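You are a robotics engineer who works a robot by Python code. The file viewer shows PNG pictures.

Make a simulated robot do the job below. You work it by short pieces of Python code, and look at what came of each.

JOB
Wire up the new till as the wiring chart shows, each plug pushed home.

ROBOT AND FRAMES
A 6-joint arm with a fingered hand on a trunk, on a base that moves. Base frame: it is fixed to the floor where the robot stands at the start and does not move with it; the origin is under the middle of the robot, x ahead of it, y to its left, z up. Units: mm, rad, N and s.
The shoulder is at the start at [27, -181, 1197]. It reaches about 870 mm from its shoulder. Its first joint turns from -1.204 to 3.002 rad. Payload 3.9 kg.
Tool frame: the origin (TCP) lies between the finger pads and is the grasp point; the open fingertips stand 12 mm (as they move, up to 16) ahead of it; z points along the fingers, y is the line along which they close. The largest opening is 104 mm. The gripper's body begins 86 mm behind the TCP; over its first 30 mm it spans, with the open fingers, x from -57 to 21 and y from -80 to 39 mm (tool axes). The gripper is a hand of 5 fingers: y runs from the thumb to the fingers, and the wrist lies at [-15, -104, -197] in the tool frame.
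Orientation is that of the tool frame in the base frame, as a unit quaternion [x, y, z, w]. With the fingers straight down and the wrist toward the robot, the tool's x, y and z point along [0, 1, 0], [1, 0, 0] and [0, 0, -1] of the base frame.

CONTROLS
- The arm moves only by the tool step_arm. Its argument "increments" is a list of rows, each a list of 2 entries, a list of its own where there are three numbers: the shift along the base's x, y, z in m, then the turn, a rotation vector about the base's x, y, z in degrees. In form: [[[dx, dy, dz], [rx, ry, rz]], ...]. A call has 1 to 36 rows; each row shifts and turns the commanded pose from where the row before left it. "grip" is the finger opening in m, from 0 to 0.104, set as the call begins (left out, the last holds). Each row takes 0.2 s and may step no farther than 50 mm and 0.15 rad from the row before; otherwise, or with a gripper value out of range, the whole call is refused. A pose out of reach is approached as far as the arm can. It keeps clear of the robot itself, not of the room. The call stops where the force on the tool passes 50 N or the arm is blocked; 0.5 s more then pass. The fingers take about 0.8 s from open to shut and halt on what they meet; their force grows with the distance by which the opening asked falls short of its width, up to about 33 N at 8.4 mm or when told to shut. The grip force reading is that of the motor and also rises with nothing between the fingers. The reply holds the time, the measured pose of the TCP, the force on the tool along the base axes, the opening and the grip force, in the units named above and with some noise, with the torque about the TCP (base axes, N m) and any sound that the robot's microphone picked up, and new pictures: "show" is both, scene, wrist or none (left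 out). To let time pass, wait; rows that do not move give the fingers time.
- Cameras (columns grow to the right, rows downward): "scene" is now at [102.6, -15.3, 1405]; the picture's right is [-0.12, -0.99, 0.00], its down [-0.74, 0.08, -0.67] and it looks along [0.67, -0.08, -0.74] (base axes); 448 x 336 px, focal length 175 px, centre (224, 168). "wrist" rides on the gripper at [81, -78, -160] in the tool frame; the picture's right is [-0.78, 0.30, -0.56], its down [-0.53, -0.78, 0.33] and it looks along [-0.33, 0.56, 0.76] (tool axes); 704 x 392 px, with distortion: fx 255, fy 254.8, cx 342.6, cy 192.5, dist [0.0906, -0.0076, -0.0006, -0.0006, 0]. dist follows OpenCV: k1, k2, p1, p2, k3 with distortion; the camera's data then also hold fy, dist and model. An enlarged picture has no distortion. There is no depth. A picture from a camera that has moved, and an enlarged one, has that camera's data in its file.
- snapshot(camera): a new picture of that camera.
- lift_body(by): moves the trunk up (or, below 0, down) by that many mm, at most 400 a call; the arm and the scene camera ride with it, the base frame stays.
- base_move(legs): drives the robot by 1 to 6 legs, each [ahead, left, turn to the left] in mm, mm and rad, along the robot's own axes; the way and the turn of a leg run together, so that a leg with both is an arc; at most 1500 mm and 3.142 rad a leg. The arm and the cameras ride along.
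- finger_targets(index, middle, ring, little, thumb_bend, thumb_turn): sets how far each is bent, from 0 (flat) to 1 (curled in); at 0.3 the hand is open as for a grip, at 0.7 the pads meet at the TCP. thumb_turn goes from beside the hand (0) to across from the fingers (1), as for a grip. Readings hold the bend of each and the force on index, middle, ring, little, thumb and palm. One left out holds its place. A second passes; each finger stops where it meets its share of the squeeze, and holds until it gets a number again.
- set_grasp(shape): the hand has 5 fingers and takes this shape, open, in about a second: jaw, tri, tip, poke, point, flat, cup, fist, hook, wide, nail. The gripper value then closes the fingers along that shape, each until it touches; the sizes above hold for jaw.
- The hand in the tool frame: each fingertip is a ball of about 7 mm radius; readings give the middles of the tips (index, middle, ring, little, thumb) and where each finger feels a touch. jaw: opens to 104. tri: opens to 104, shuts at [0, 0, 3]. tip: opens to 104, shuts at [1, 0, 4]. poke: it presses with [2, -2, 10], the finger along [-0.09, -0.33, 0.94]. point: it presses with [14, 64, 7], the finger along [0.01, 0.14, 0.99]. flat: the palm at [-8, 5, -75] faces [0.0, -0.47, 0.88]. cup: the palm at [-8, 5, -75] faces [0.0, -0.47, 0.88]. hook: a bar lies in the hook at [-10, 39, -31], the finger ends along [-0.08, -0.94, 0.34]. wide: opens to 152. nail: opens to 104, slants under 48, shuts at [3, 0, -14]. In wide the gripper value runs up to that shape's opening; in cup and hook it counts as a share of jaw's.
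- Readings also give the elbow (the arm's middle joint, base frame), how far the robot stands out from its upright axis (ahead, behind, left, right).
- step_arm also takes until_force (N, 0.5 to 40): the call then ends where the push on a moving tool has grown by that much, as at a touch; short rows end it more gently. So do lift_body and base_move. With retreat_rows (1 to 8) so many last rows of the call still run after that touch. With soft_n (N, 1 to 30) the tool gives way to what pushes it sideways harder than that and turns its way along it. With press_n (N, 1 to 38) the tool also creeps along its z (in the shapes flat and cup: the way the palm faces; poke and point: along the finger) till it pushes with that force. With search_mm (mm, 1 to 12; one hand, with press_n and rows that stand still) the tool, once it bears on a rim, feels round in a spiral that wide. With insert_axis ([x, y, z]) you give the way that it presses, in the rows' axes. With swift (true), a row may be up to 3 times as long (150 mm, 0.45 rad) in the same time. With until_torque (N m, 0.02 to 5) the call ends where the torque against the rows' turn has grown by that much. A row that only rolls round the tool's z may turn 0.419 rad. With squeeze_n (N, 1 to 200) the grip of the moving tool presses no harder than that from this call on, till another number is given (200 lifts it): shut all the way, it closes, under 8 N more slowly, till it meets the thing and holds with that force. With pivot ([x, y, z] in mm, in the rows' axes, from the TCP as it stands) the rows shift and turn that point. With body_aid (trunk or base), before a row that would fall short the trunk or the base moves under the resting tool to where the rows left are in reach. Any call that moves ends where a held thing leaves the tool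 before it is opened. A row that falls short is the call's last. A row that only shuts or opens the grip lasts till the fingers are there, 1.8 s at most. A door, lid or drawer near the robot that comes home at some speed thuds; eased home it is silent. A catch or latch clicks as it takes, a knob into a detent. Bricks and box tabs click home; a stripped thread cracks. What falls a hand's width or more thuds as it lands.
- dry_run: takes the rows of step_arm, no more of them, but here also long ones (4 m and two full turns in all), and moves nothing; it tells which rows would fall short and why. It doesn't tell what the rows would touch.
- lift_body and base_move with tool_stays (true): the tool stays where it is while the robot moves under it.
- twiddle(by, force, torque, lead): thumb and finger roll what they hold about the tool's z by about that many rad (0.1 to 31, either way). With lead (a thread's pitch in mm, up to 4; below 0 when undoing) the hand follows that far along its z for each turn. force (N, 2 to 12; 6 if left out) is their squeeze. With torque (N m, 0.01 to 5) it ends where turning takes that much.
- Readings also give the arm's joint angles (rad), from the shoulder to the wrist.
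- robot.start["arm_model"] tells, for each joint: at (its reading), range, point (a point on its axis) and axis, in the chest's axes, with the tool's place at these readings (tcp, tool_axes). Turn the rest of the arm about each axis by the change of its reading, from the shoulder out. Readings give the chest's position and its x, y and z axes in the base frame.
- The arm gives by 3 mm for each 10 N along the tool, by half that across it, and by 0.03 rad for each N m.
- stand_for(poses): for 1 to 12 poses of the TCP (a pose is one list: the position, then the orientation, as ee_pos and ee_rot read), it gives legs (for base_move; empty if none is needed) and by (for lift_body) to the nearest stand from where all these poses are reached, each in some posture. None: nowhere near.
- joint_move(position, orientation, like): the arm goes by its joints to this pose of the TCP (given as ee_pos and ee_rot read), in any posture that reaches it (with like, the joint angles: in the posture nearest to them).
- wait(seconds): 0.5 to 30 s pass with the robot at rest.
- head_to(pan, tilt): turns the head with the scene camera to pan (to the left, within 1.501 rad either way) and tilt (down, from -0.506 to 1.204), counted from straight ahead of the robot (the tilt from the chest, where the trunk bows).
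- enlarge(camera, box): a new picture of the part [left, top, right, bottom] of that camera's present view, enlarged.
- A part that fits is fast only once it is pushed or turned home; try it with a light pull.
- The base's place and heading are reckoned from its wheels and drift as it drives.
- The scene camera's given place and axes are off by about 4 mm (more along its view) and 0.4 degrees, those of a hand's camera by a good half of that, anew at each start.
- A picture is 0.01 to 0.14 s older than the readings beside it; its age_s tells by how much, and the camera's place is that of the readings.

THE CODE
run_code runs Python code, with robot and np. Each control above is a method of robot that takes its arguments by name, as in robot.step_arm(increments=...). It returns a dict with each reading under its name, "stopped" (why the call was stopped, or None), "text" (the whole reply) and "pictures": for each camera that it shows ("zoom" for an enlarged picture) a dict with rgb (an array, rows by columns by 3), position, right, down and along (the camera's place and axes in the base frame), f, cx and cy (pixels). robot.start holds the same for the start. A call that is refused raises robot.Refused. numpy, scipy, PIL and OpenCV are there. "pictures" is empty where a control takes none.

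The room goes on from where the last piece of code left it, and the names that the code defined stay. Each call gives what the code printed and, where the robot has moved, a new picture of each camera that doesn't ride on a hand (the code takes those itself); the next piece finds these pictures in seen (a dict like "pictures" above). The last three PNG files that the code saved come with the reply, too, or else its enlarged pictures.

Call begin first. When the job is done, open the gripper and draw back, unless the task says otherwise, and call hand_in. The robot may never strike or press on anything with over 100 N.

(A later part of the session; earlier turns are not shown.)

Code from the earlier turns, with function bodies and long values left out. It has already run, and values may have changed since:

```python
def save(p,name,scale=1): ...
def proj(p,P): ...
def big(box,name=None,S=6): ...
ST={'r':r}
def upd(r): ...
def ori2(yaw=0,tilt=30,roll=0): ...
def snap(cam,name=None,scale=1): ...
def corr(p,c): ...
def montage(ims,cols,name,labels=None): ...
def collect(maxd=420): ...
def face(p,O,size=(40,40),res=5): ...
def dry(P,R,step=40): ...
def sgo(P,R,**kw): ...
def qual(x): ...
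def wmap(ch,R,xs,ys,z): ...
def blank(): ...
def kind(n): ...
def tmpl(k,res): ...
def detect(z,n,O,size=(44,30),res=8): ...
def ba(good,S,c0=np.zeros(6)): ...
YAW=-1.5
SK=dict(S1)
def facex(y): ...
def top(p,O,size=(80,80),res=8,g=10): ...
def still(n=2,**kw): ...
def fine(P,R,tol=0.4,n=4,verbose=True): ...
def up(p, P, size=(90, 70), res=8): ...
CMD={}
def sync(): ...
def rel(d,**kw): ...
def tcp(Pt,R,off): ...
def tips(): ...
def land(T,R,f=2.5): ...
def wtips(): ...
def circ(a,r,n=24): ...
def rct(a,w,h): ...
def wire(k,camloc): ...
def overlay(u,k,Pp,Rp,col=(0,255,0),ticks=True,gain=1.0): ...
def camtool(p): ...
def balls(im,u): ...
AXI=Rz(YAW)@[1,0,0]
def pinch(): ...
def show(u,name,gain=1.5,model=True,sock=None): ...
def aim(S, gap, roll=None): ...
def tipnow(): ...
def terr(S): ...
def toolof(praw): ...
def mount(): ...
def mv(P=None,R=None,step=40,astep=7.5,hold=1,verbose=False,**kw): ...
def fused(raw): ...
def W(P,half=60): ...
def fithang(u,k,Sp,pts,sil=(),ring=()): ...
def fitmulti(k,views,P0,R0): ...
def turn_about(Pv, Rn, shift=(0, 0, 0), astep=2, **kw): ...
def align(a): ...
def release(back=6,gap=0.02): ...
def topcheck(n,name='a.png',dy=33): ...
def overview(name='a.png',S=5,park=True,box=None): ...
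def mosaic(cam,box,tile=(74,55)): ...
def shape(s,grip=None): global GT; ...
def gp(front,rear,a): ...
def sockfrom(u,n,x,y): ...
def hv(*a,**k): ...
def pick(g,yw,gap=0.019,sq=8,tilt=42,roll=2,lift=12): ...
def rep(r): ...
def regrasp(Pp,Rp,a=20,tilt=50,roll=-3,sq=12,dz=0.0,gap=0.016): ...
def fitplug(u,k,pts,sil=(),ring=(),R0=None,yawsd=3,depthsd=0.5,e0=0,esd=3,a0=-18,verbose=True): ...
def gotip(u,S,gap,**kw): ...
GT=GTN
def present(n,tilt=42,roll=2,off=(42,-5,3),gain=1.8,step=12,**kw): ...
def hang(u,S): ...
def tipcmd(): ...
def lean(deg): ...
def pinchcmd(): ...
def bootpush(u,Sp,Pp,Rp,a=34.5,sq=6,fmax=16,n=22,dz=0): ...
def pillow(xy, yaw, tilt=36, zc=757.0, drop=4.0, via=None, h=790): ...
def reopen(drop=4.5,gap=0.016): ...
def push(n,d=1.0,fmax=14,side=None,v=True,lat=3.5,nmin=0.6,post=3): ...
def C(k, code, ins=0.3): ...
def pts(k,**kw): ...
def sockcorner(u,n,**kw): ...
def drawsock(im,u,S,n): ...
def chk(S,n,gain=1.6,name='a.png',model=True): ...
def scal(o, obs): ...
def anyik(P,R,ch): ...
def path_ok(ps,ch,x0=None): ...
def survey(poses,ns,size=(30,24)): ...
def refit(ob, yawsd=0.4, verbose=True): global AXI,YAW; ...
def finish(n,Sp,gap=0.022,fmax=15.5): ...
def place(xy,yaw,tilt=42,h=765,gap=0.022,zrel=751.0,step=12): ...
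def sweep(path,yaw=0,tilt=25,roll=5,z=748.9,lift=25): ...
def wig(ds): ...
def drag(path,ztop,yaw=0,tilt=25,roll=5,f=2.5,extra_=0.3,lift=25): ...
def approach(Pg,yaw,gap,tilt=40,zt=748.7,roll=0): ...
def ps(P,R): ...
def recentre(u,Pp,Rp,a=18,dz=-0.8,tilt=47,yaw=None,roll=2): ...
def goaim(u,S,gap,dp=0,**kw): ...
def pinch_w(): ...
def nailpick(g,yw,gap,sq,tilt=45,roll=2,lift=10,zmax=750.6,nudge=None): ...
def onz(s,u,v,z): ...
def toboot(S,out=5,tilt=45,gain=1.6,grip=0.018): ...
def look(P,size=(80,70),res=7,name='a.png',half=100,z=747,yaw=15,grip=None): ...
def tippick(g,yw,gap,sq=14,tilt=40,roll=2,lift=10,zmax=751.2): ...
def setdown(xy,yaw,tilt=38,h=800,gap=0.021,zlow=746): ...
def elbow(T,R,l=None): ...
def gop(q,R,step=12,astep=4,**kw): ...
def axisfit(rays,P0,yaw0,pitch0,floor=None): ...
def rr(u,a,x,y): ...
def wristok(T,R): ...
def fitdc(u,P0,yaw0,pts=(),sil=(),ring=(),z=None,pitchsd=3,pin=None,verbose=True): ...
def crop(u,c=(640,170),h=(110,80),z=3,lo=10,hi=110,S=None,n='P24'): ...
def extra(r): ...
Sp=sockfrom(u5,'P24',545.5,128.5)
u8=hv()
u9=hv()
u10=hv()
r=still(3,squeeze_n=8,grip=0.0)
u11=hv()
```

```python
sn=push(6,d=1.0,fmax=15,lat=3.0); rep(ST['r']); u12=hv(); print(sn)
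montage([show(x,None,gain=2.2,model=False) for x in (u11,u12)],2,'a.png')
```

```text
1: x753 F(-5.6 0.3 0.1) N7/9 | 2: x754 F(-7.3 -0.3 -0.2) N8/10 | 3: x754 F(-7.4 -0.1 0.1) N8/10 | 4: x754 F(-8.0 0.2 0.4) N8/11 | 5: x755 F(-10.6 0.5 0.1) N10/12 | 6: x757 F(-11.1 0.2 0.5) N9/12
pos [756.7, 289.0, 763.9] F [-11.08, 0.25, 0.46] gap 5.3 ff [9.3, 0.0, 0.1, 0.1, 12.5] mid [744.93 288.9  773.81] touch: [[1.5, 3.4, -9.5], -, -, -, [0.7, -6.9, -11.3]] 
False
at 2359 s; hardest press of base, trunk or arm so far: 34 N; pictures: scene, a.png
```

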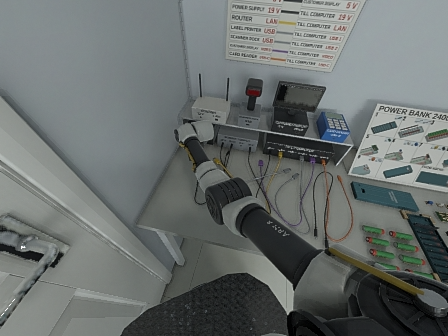

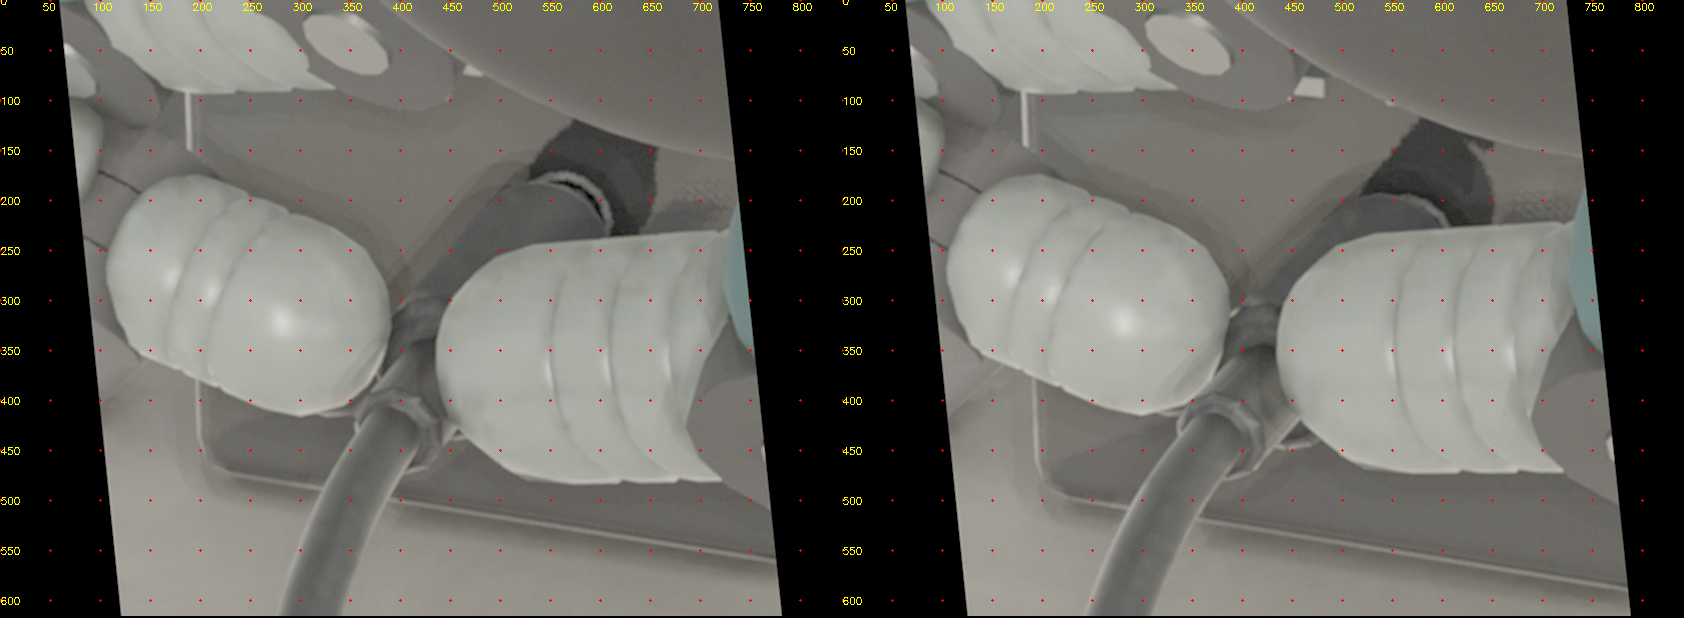

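```python
r=rel([0,-1.0,0],step=1); print(extra(r)); sn=push(5,d=1.0,fmax=15.5,lat=3.0); rep(ST['r']); u13=hv(); print(sn)
montage([show(x,None,gain=2.2,model=False) for x in (u12,u13)],2,'a.png')
```

```text
[]
1: x759 F(-6.6 1.4 1.6) N8/7 KNUCKLE
pos [759.1, 287.9, 765.6] F [-6.6, 1.44, 1.64] gap 5.2 ff [7.7, 0.1, 0.0, 2.2, 6.9] mid [747.65 287.86 775.7 ] touch: [[3.3, 2.0, -9.2], -, -, [-48.5, 10.3, -42.5], [6.0, -7.9, -8.0]] 
False
at 2361 s; hardest press of base, trunk or arm so far: 34 N; pictures: scene, a.png
```

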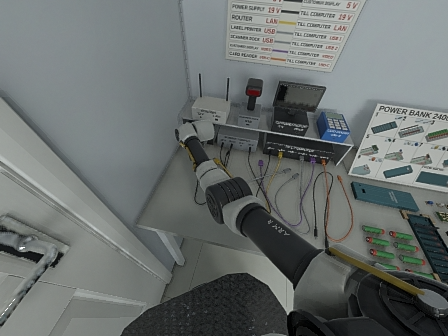

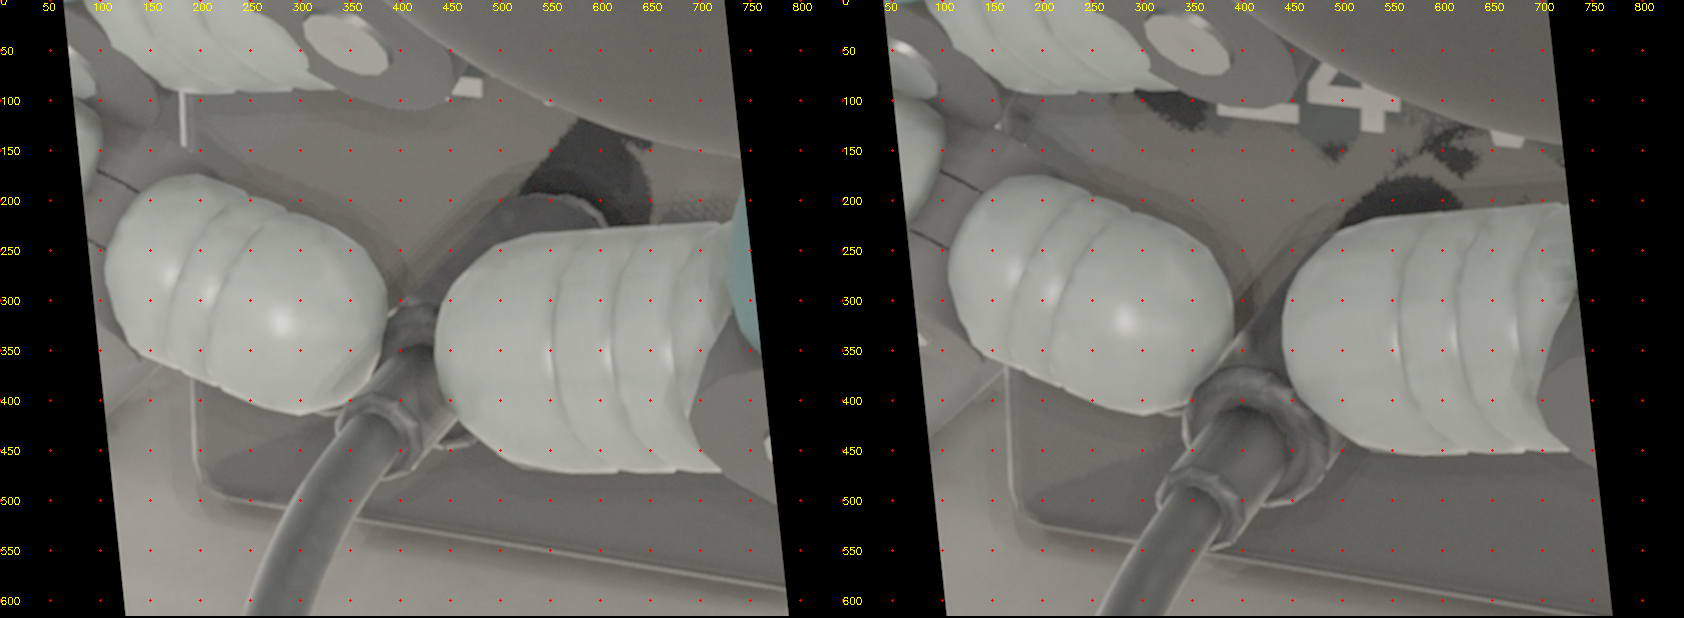

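```python
r=still(5,grip=0.014); rep(r); rel(-AXI*8,step=2); R=ori2(YAW-3,45,0)
r=gop([729,283,775],R,step=3,astep=2); r=still(3); rep(r); u=hv(size=(80,60),res=11); im=drawsock(show(u,None,model=False,gain=2.0),u,Sp,'P24'); save(dict(rgb=im),'a.png')
```

```text
pos [757.6, 288.1, 765.4] F [-1.49, -0.34, 0.21] gap 15.2 ff [0.0, 0.0, 0.0, 4.7, 0.1] mid [746.74 289.28 775.85] touch: [-, -, -, [-50.6, 15.9, -40.6], -] 
pos [741.1, 282.3, 765.6] F [-0.15, -0.26, -0.09] gap 15.2 ff [0.0, 0.0, 0.1, 0.0, 0.0] mid [728.83 282.89 774.41]
at 2368 s; hardest press of base, trunk or arm so far: 34 N; pictures: scene, a.png
```

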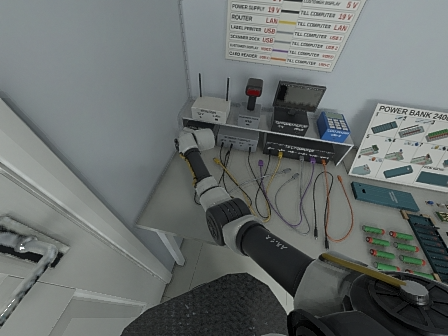

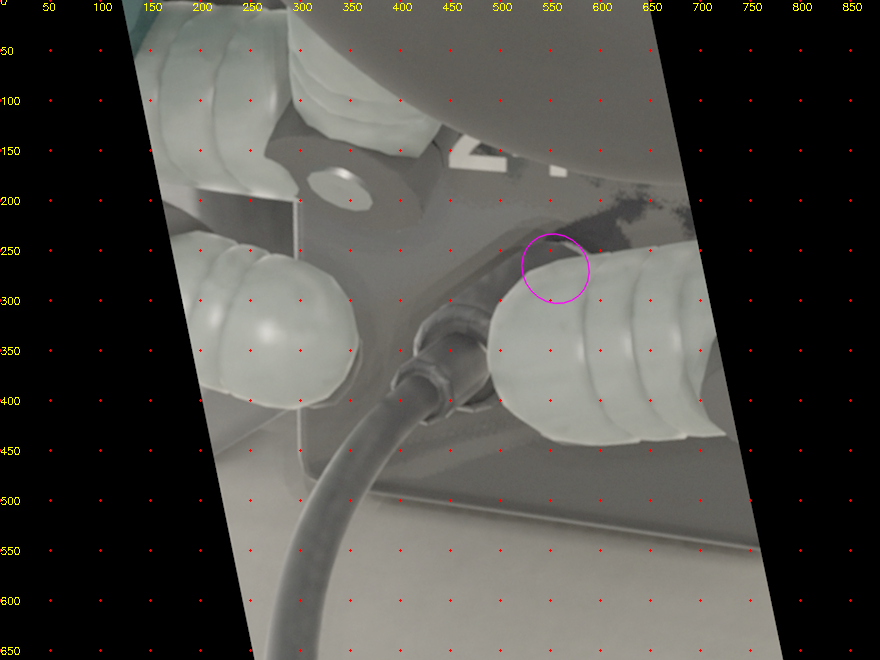

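```python
Sp=np.array([773.1,284.4,771.0])
Pp,Rp=fithang(u,'dc',Sp,[(-36,0,0,422,391),(-26,0,0,464,357)],sil=[(440,300),(490,262)])
i0=overlay(u,'dc',Pp,Rp,gain=2.0)
Pb=Pp-Rp[:,0]*34; P,R=u['tool']; d=Pb+[0,0,0.5]-(P+R@u['mid']); print(Pb,d)
r=mv(u['cmd'][0]+d,step=1.5,until_force=2.5); r=still(3); rep(r); u1=hv(size=(80,60),res=11)
montage([i0,show(u1,None,model=False,gain=2.0)],2,'a.png')
```

```text
front [770.52 284.44 771.02] ypr [-0.86  3.8  -0.02] out by 2.6 res [ 0.2 -0.2 -0.8 -0.4  0.8 -0. ]
[736.6  284.95 768.77] [ 7.46  1.41 -6.18]
pos [749.4, 283.9, 760.7] F [-0.28, -0.22, 0.26] gap 15.2 ff [0.1, 0.0, 0.0, 0.0, 0.0] mid [737.11 284.49 769.47]
at 2371 s; hardest press of base, trunk or arm so far: 34 N; pictures: scene, a.png
```

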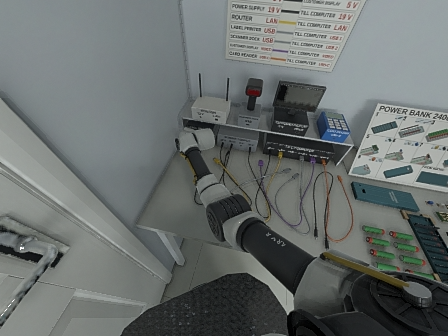

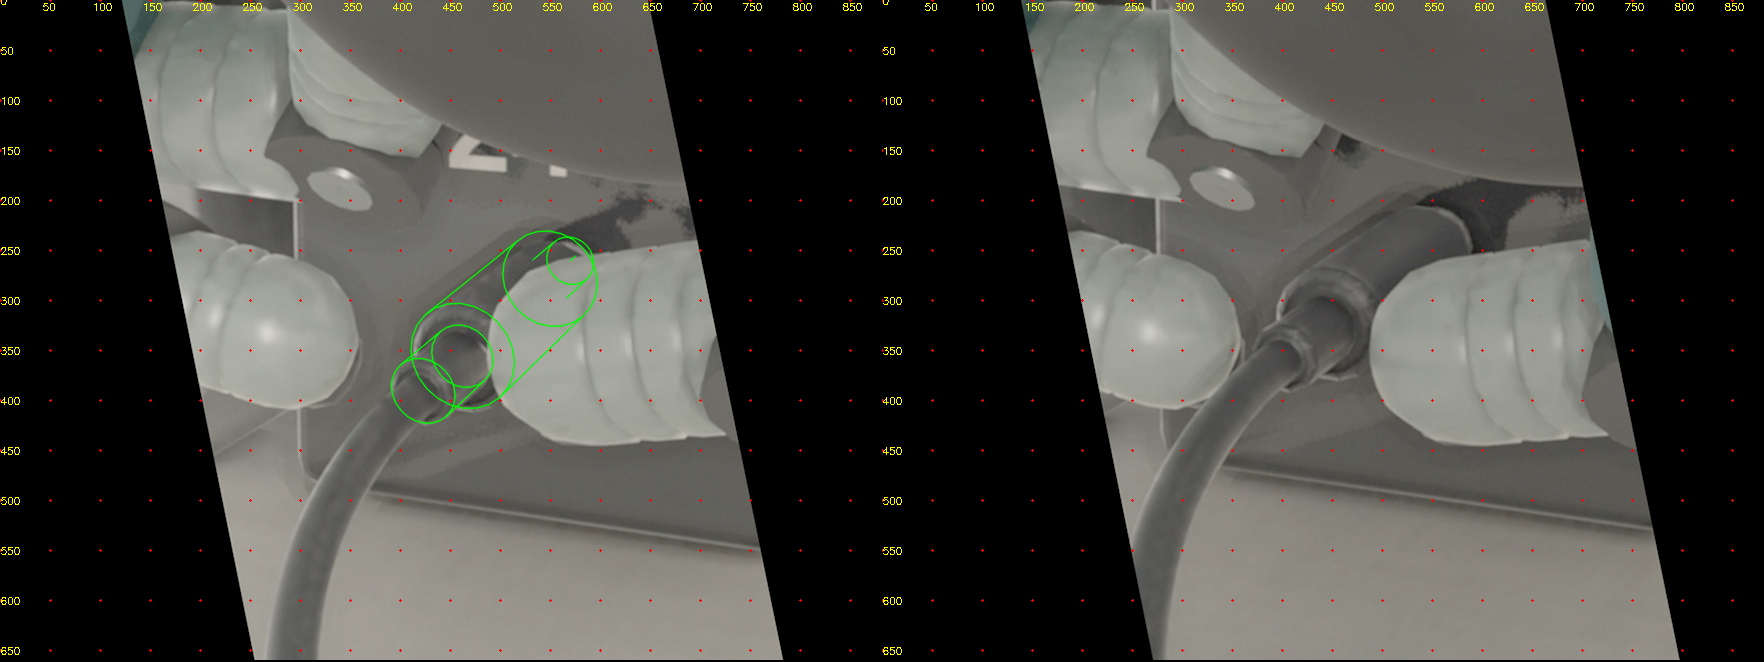

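```python
rel([-1.5,0.8,-0.8],step=1); r=still(7,grip=0.0,squeeze_n=6); rep(r); u0=hv()
sn=push(16,d=1.0,fmax=16,side=[0,0,0.12]); u1=hv(); rep(ST['r']); print(sn)
montage([show(x,None,model=False,gain=2.0) for x in (u0,u1)],2,'a.png')
```

```text
pos [748.0, 284.8, 758.1] F [0.68, 0.6, 0.14] gap 2.1 ff [4.2, 0.0, 0.0, 0.1, 3.7] mid [735.37 283.46 766.92] touch: [[1.5, 1.2, -14.0], -, -, -, [1.1, -4.1, -14.9]] 
1: x748 F(0.8 0.1 0.3) N4/4 | 2: x750 F(-1.9 0.5 -0.1) N5/5 | 3: x750 F(-2.8 0.6 0.2) N5/5 | 4: x750 F(-4.2 0.2 0.2) N6/6 | 5: x750 F(-5.1 0.2 0.0) N6/5 | 6: x751 F(-6.3 -0.2 0.3) N6/6 | 7: x752 F(-7.1 -0.1 0.0) N6/6 | 8: x752 F(-7.9 0.2 0.3) N7/6 | 9: x753 F(-9.5 0.2 -0.5) N8/6 | 10: x753 F(-9.9 0.5 -0.1) N9/6 | 11: x753 F(-11.9 0.4 -0.5) N11/7 | 12: x756 F(-9.2 0.6 0.0) N9/6 ['heard: snap'] | 13: x756 F(-9.1 0.9 -0.2) N9/6 | 14: x756 F(-9.8 0.8 0.1) N10/6 | 15: x757 F(-11.3 1.0 0.5) N11/6
pos [756.9, 287.1, 758.1] F [-11.69, 1.3, -0.23] gap 3.8 ff [10.8, 0.1, 0.0, 0.0, 6.5] mid [742.95 285.17 767.22] touch: [[1.9, 0.1, -13.1], -, -, -, [2.9, -5.6, -15.9]] 
True
at 2389 s; hardest press of base, trunk or arm so far: 34 N; pictures: scene, a.png
```

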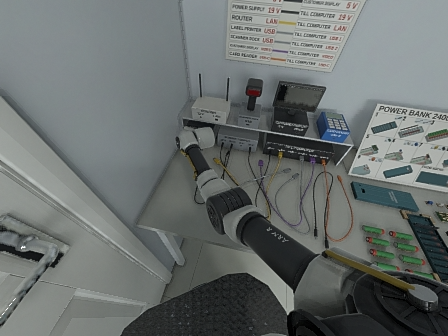

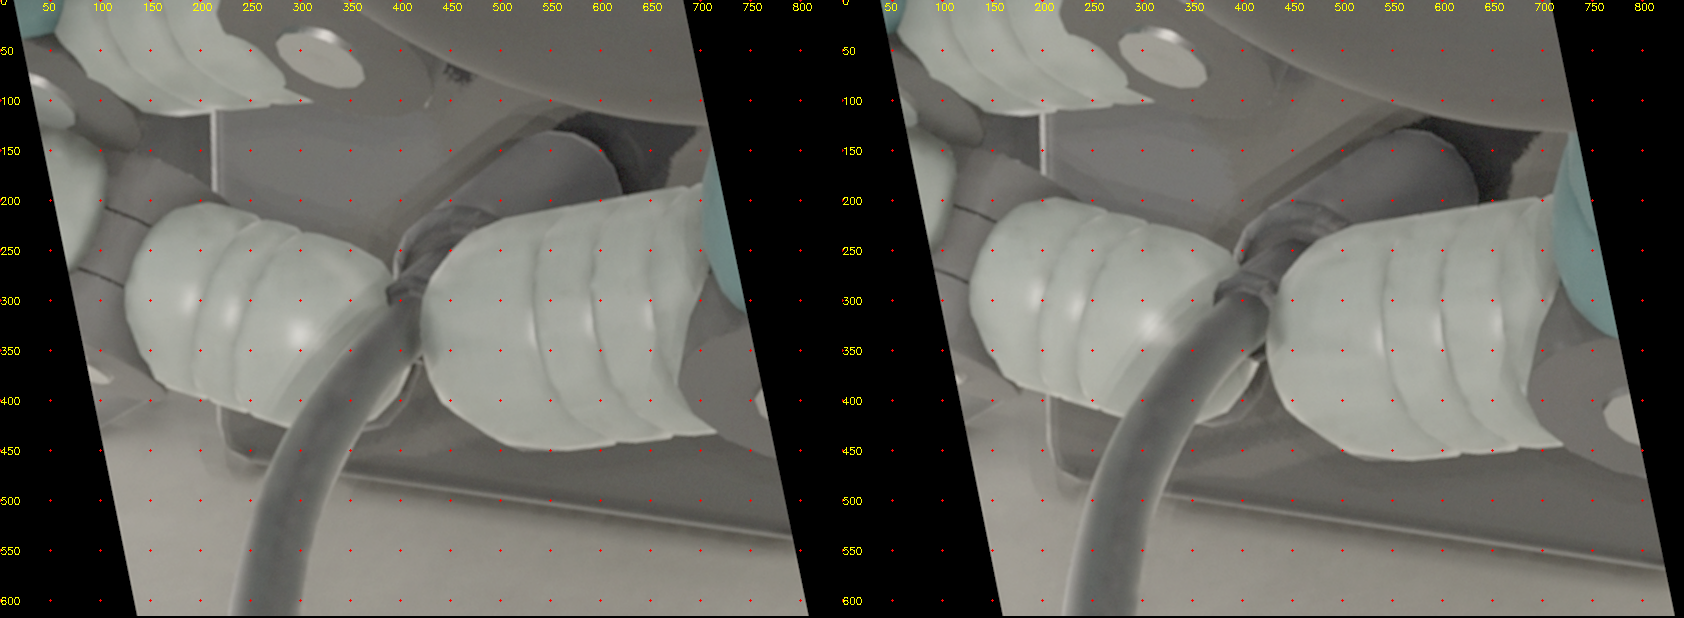

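```python
push(3,d=1.0,fmax=15); rel(-AXI*7,step=2); r=still(5,grip=0.016); rel([-6,0,6],step=4); rel([-12,0,25],step=12); SK['P24']=Sp.copy()
u=topcheck('P24',None,dy=5); i1=overlay(u,None,0,0,gain=2.0,ticks=False)
u=topcheck('PUSB',None); i2=overlay(u,None,0,0,gain=1.6,ticks=False); montage([i1,i2],2,'b.png')
mv(CMD['P']+[-35,0,20])
T=np.array([715,-150,880.]); R=ori2(0,25); print(dry(T,R),elbow(T,R),wristok(T,R))
mv(T,R); s=snap('scene'); c=proj(s,[[790,340,930],[790,-200,930],[380,340,742],[380,-200,742]])
box=[int(c[:,0].min()),int(c[:,1].min()),int(c[:,0].max()),int(c[:,1].max())]; OV=big(box,'a.png',7)
```

```text
1: x757 F(-11.6 1.0 -0.3) N12/6 | 2: x758 F(-13.2 1.5 0.1) N13/7 | 3: x758 F(-15.0 2.3 -0.9) N15/7
every row is in reach (1.63, 1028) (np.True_, array([ 645., -254., 1065.]), 172)
at 2405 s; hardest press of base, trunk or arm so far: 34 N; pictures: scene, b.png, a.png
```

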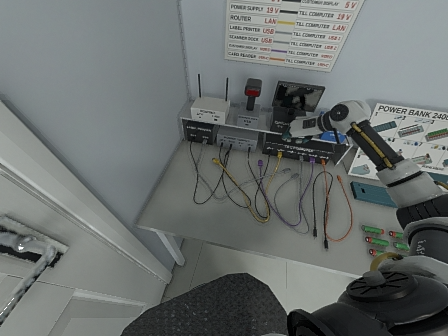

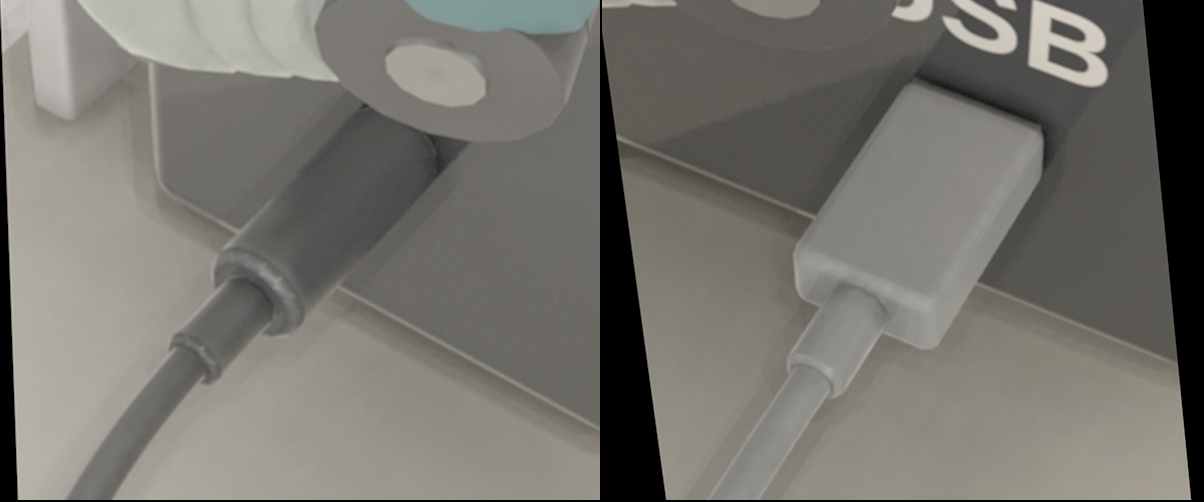

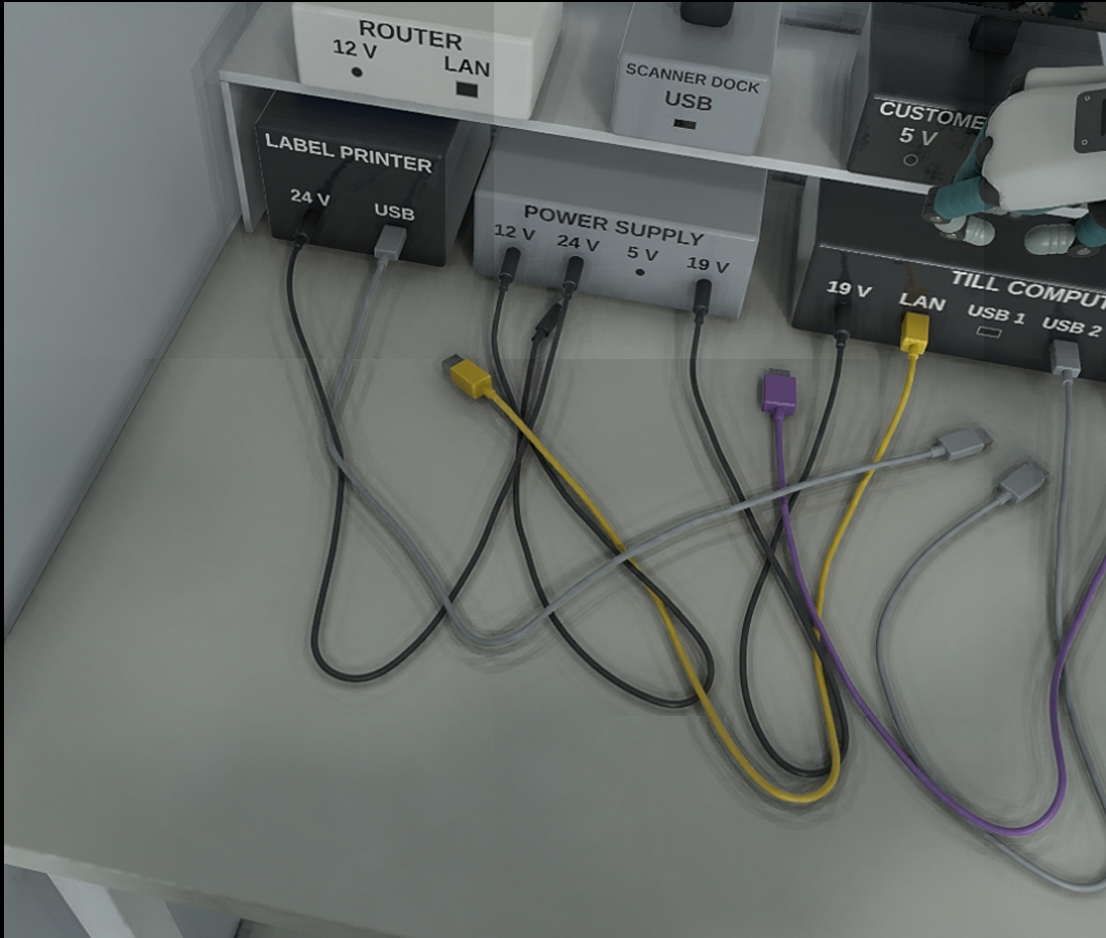

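```python
mv([690,-60,880],ori2(0,25))
r=upd(robot.base_move(legs=[[0,0,-0.109]],tool_stays=True)); sync(); print(r['robot x, y, heading'],r['chest position'],r['stopped'])
ob=survey([([700,-130,830],ori2(0,30)),([700,20,840],ori2(0,30)),([700,-40,930],ori2(0,35)),([700,90,930],ori2(0,35))],['TUSB1','S5','D5','DVID','SUSB','RLAN'])
refit(ob); print({k:v.round(1) for k,v in SK.items()})
```

```text
[7.6, 17.1, 0.436] [17.5, 13.9, 1136.1] None
refit [-0.9   1.08  0.54  0.21] 4 rms 0.15691837777594284
[('TUSB1', [-0.1, 0.0]), ('S5', [-0.1, 0.1]), ('D5', [-0.0, -0.3]), ('SUSB', [0.2, 0.2])]
YAW -1.3629871022653384
{'R12': array([772.8, 246.8, 892.7]), 'RLAN': array([771.1, 176.8, 892.7]), 'SUSB': array([766.1,  41.2, 892.6]), 'D5': array([763.2, -93.2, 891.9]), 'DVID': array([ 761.5, -163.6,  891.8]), 'P24': array([771. , 285.5, 771.5]), 'PUSB': array([769.6, 226. , 770.8]), 'S12': array([769. , 142.6, 769.5]), 'S24': array([767.4,  98.7, 770.4]), 'S5': array([766.1,  54.4, 769.8]), 'S19': array([765. ,   9.5, 770.2]), 'T19': array([762.6, -84. , 770.5]), 'TLAN': array([ 761.5, -131.2,  770. ]), 'TUSB1': array([ 760.3, -179.2,  770. ]), 'TUSB2': array([ 759.2, -227.2,  770.3]), 'TVID': array([ 758.1, -275.2,  770. ]), 'TUSBC': array([ 756.9, -323.4,  770.8]), 'CUSBC': array([ 756.6, -307.6,  892.7])}
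at 2416 s; hardest press of base, trunk or arm so far: 34 N; pictures: scene, 3914_zoom.png, 3919_zoom.png, 3924_zoom.png
```

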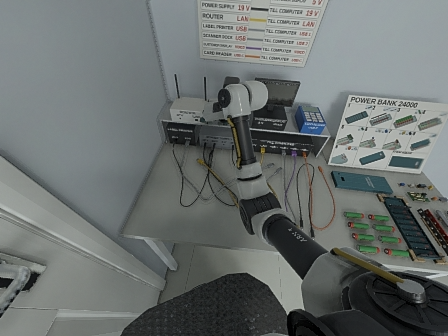

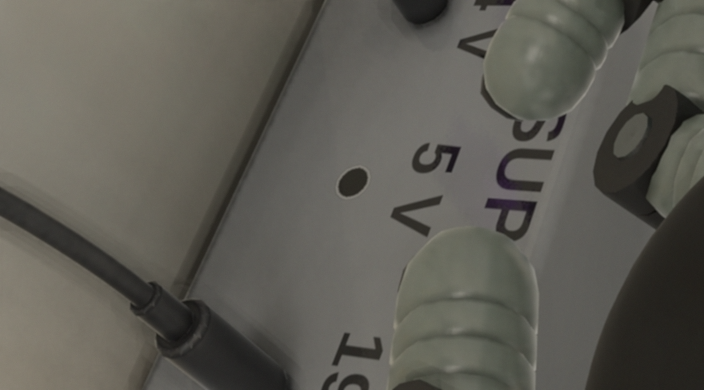

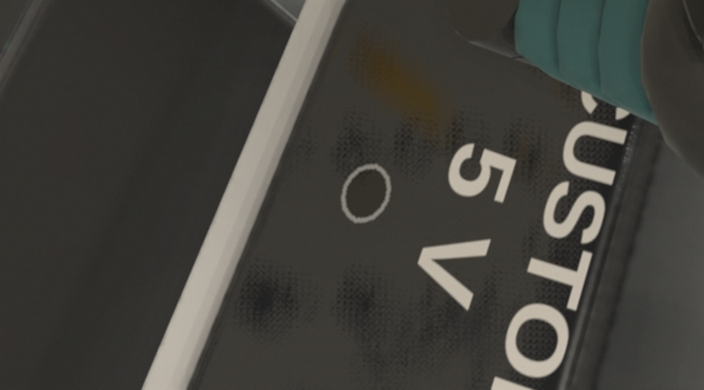

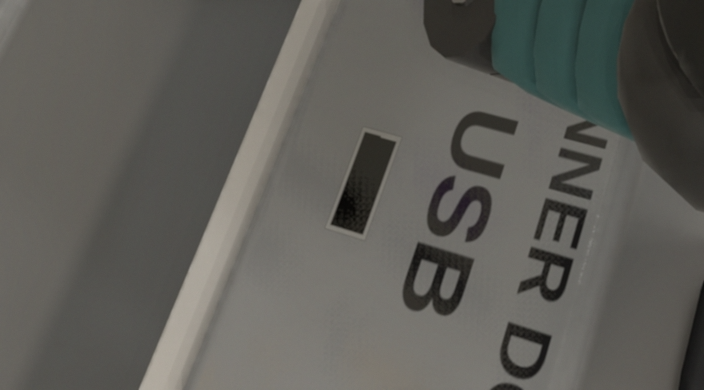

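```python
mv([680,-60,870],ori2(5,20))
p=look([675,-165],size=(150,140),res=5,name='a.png',half=130)
p2=look([670,-70],size=(150,140),res=5,name='b.png',half=130)
```

```text
at 2421 s; hardest press of base, trunk or arm so far: 34 N; pictures: scene, a.png, b.png
```

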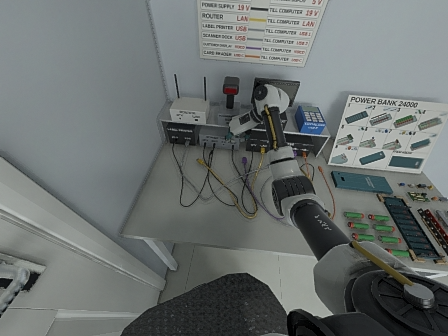

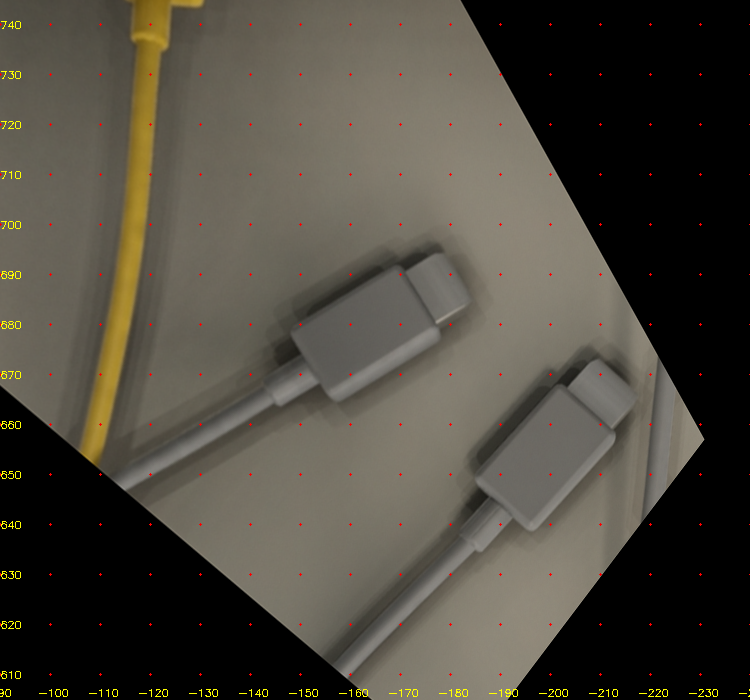

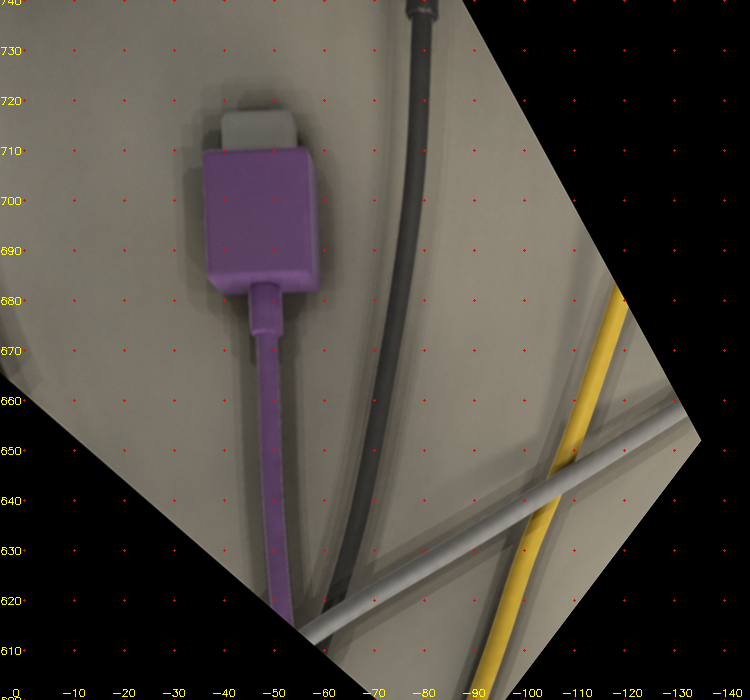

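```python
mv([680,-120,830],ori2(-15,25)); shape('tip',0.022); sync()
for q,yw,tl in (([652,-197,749],-44,25),([652,-197,749],-44,35),([590,-170,749],-10,25),([590,-170,749],-10,15),([575,-168,749],-5,36),([678,-162,749],-58,25),([672,-165,749],-15,25),([655,-160,749],-20,36),([725,-179,772],0,36)):
    R=ori2(yw,tl,0); T=tcp(q,R,GT); print(q,yw,tl,dry(T,R)[:90],elbow(T,R))
```

```text
[652, -197, 749] -44 25 every row is in reach (1.86, 898)
[652, -197, 749] -44 35 every row is in reach (1.89, 873)
[590, -170, 749] -10 25 every row is in reach (2.01, 1032)
[590, -170, 749] -10 15 every row is in reach (1.91, 999)
[575, -168, 749] -5 36 every row is in reach (1.93, 1077)
[678, -162, 749] -58 25 every row is in reach (1.73, 848)
[672, -165, 749] -15 25 every row is in reach (1.72, 914)
[655, -160, 749] -20 36 every row is in reach (1.89, 898)
[725, -179, 772] 0 36 every row is in reach (1.5, 930)
at 2425 s; hardest press of base, trunk or arm so far: 34 N; pictures: scene
```

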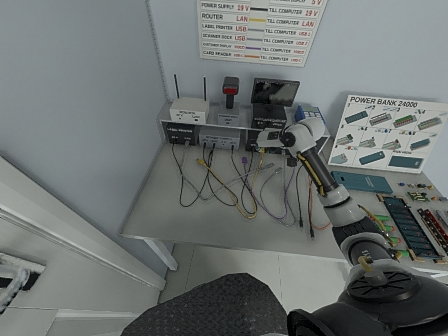

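```python
g,yw=gp((661.5,-206.7),(643.5,-190),15); print(g,yw)
ok=tippick(g+[0.4,0.4],yw,0.0215,sq=8,tilt=25,roll=0,lift=4); print(ok)
```

```text
[ 650.5 -196.5] -42.85447564510298
landed [-0.05 -0.8   0.47] tips [ 663.36 -183.87  749.05] [ 637.76 -210.3   750.16]
pos [650.1, -197.6, 751.8] F [-0.25, 0.77, 2.17] gap 24.6 ff [0.0, 0.1, 0.0, 0.0, 2.2] mid [ 650.28 -198.77  748.99] touch: [-, -, -, -, [2.5, -21.9, 12.0]] 
pos [652.4, -197.6, 753.2] F [0.41, 0.36, 2.32] gap 9.9 ff [5.5, 0.0, 0.1, 0.0, 4.1] mid [ 652.44 -198.83  749.58] touch: [[0.8, 8.8, 5.9], -, -, -, [1.1, -7.8, 5.3]] 
pos [650.5, -196.5, 756.4] F [-0.4, -0.2, 0.6] gap 10.0 ff [4.3, 0.0, 0.1, 0.0, 3.8] mid [ 650.54 -197.73  752.78] touch: [[0.8, 8.2, 5.3], -, -, -, [0.4, -7.4, 4.8]] 
True
at 2435 s; hardest press of base, trunk or arm so far: 34 N; pictures: scene, a.png
```

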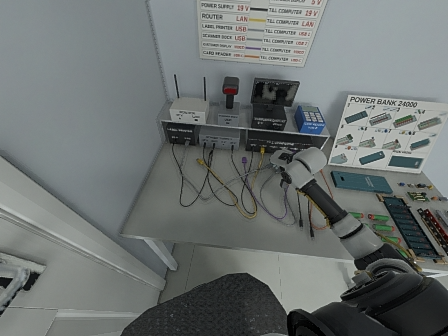

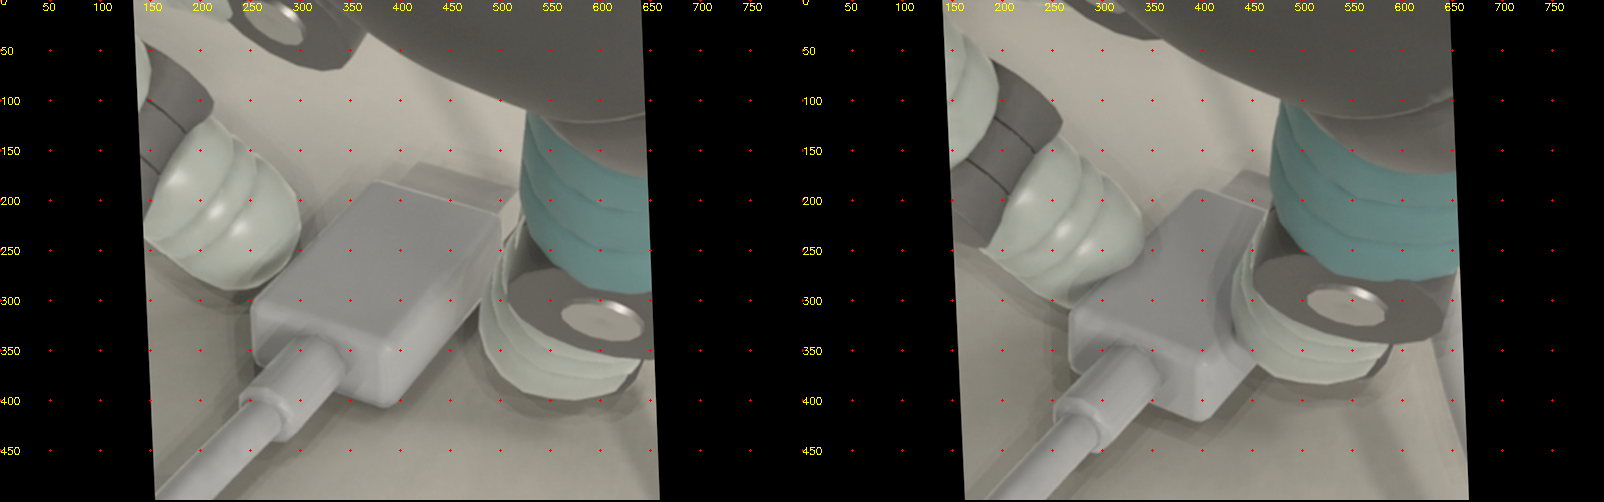

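```python
place([578,-172],-20,tilt=22,h=755,gap=0.023,zrel=749.5,step=8)
g,yw=gp((684.7,-174),(671.8,-152),15); print(g,yw)
mv([650,-165,800],ori2(-40,25),step=20,astep=5)
ok=tippick(g,yw,0.024,sq=9,tilt=25,roll=0,lift=4); print(ok)
```

```text
pos [580.7, -173.0, 757.8] F [2.4, -0.9, 4.4] T [-0.06, 0.04, 0.0] gap 6.6 ff [5.0, 0.0, 0.0, 0.1, 6.8, 0.0] | touch: [[1.0, 3.2, 5.5], -, -, -, [-0.9, -10.2, 10.1]] ; out of reach, approached as far as the arm can: row 10 (row 10: the arm can't take that pose from this posture; short by 4.0 mm and 0.017 rad) ; joints allow a turn about the tool's z of: [2.967, -0.175] ; hardest press of base, trunk or arm so far: 34 N
pos [580.7, -173.0, 757.8] F [2.4, -0.9, 4.4] gap 6.6 ff [5.0, 0.0, 0.0, 0.1, 6.8] mid [ 581.91 -174.33  755.02] touch: [[1.0, 3.2, 5.5], -, -, -, [-0.9, -10.2, 10.1]] ["out of reach, approached as far as the arm can: row 10 (row 10: the arm can't take that pose from this posture; short by 4.0 mm and 0.017 rad)"]
pos [580.0, -170.8, 759.8] F [-0.5, 0.8, 0.5] T [0.02, 0.0, 0.01] gap 21.2 ff [0.1, 0.0, 0.1, 0.0, 0.1, 0.0] | out of reach, approached as far as the arm can: row 1 (row 1: the arm can't take that pose from this posture; short by 7.0 mm and 0.0 rad) ; joints allow a turn about the tool's z of: [2.967, -0.175] ; hardest press of base, trunk or arm so far: 34 N
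[ 677.11 -161.06] -59.614190706320365
landed [ 0.6  -0.12  0.37] tips [ 694.47 -151.2   750.39] [ 661.24 -171.83  750.46]
pos [678.1, -157.8, 753.8] F [-0.32, 0.21, 2.68] gap 25.2 ff [0.0, 0.1, 0.0, 0.0, 4.2] mid [ 677.77 -159.51  750.66] touch: [-, -, -, -, [3.4, -23.0, 11.4]] 
pos [679.7, -159.1, 752.7] F [0.46, 0.7, 2.32] gap 8.9 ff [6.4, 0.0, 0.0, 0.0, 5.4] mid [ 678.99 -161.43  749.16] touch: [[0.9, 8.2, 5.9], -, -, -, [0.9, -8.8, 4.5]] 
pos [678.4, -157.7, 756.6] F [0.3, -0.3, -0.9] gap 9.9 ff [4.6, 0.0, 0.1, 0.0, 4.6] mid [ 677.68 -160.03  753.07] touch: [[0.6, 6.8, 5.1], -, -, -, [0.8, -9.5, 4.3]] 
True
at 2453 s; hardest press of base, trunk or arm so far: 34 N; pictures: scene, a.png
```

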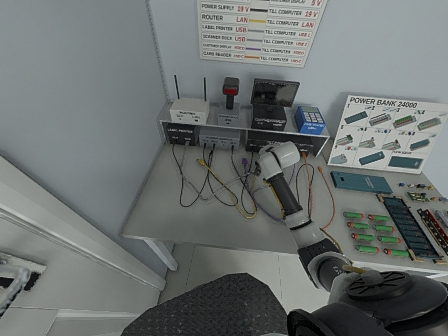

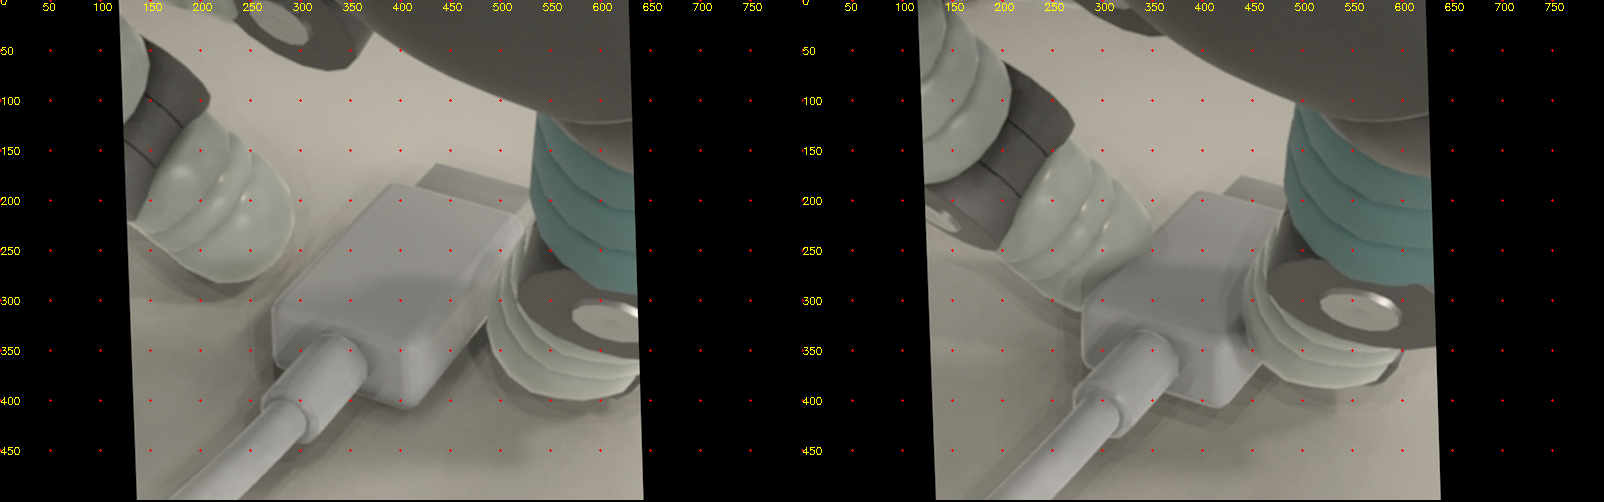

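```python
r=gop([665,-175,760],ori2(-55,25,0),step=6); r=gop([640,-200,765],ori2(-55,25,0),step=6); rep(r)
r=gop([640,-175,762],ori2(-35,25,0),step=6); rep(r)
place([664,-170],-30,tilt=25,h=757,gap=0.024,zrel=749.5,step=6)
p=look([640,-165],size=(150,170),res=4.5,name='a.png',half=130)
```

```text
pos [640.2, -199.0, 769.4] F [0.9, 0.3, -1.3] gap 9.9 ff [4.7, 0.1, 0.0, 0.0, 4.7] mid [ 639.69 -201.37  765.85] touch: [[-0.6, 7.1, 5.9], -, -, -, [0.9, -9.1, 4.5]] 
pos [640.1, -173.8, 765.0] F [-0.5, 1.1, -0.3] gap 9.9 ff [4.6, 0.0, 0.0, 0.0, 4.5] mid [ 640.42 -176.22  761.46] touch: [[-0.4, 6.9, 5.5], -, -, -, [0.9, -9.3, 4.4]] 
pos [663.6, -168.7, 758.7] F [0.1, -0.2, -0.1] gap 9.9 ff [4.6, 0.0, 0.1, 0.0, 4.5] mid [ 664.2  -170.98  755.11] touch: [[1.2, 7.0, 5.1], -, -, -, [1.6, -9.2, 4.5]]
at 2466 s; hardest press of base, trunk or arm so far: 34 N; pictures: scene, a.png
```

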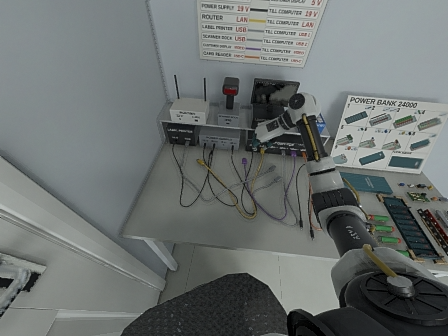

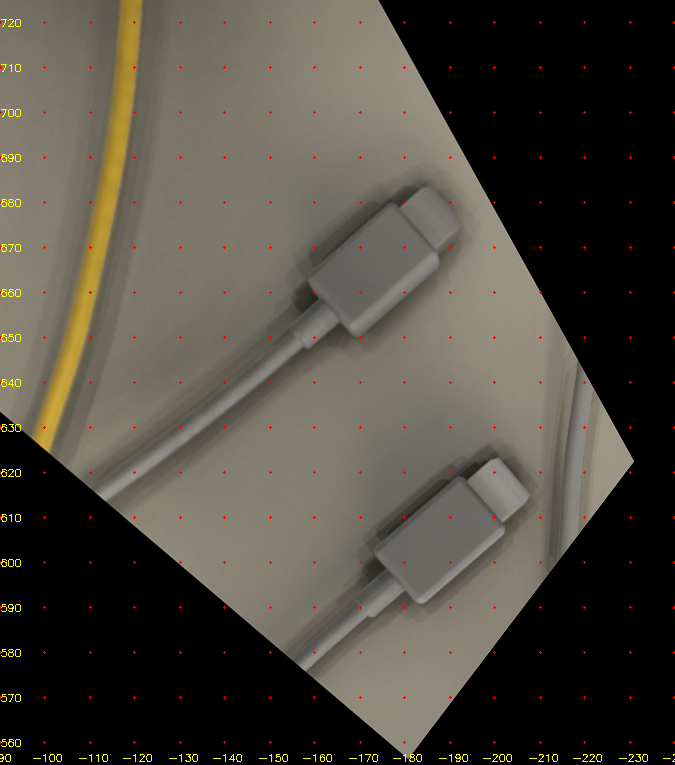

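```python
g,yw=gp((673,-182.7),(655.7,-163.5),15); print(g,yw)
mv([660,-165,800],ori2(-40,25),step=20,astep=5)
ok=tippick(g,yw,0.024,sq=9,tilt=25,roll=0,lift=4); print(ok)
if ok:
    place([681,-174],-38,tilt=25,h=754,gap=0.024,zrel=749.5,step=5)
    shape('nail',0.014); sync()
    p=look([660,-170],size=(130,130),res=5,name='a.png',half=110)
```

```text
[ 662.96 -171.56] -47.97983048767835
landed [-0.31  0.32 -0.23] tips [ 677.68 -158.5   748.86] [ 648.54 -184.41  749.13]
pos [662.3, -171.2, 752.7] F [-0.21, -0.15, 2.31] gap 21.3 ff [1.5, 0.0, 0.0, 0.0, 1.1] mid [ 661.95 -171.87  750.17] touch: [[2.2, 14.0, 10.0], -, -, -, [3.1, -16.1, 10.1]] 
pos [662.2, -171.3, 752.9] F [0.23, -0.01, 2.52] gap 16.5 ff [5.6, 0.0, 0.0, 0.1, 5.2] mid [ 662.29 -172.3   750.74] touch: [[1.1, 8.6, 5.2], -, -, -, [1.2, -7.7, 4.2]] 
pos [663.0, -170.6, 756.1] F [1.5, 0.6, 1.7] gap 13.9 ff [1.6, 0.0, 0.0, 0.1, 2.3] mid [ 662.74 -170.92  753.98] touch: [[2.1, 3.7, 4.2], -, -, -, [2.3, -9.1, 7.6]] 
True
pos [679.2, -172.5, 757.7] F [-1.9, -0.4, 3.0] gap 9.2 ff [4.2, 0.0, 0.1, 0.0, 5.8] mid [ 678.85 -173.14  755.52] touch: [[2.2, 6.0, 8.4], -, -, -, [-1.6, -8.6, 8.9]]
at 2491 s; hardest press of base, trunk or arm so far: 34 N; pictures: scene, a.png
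```

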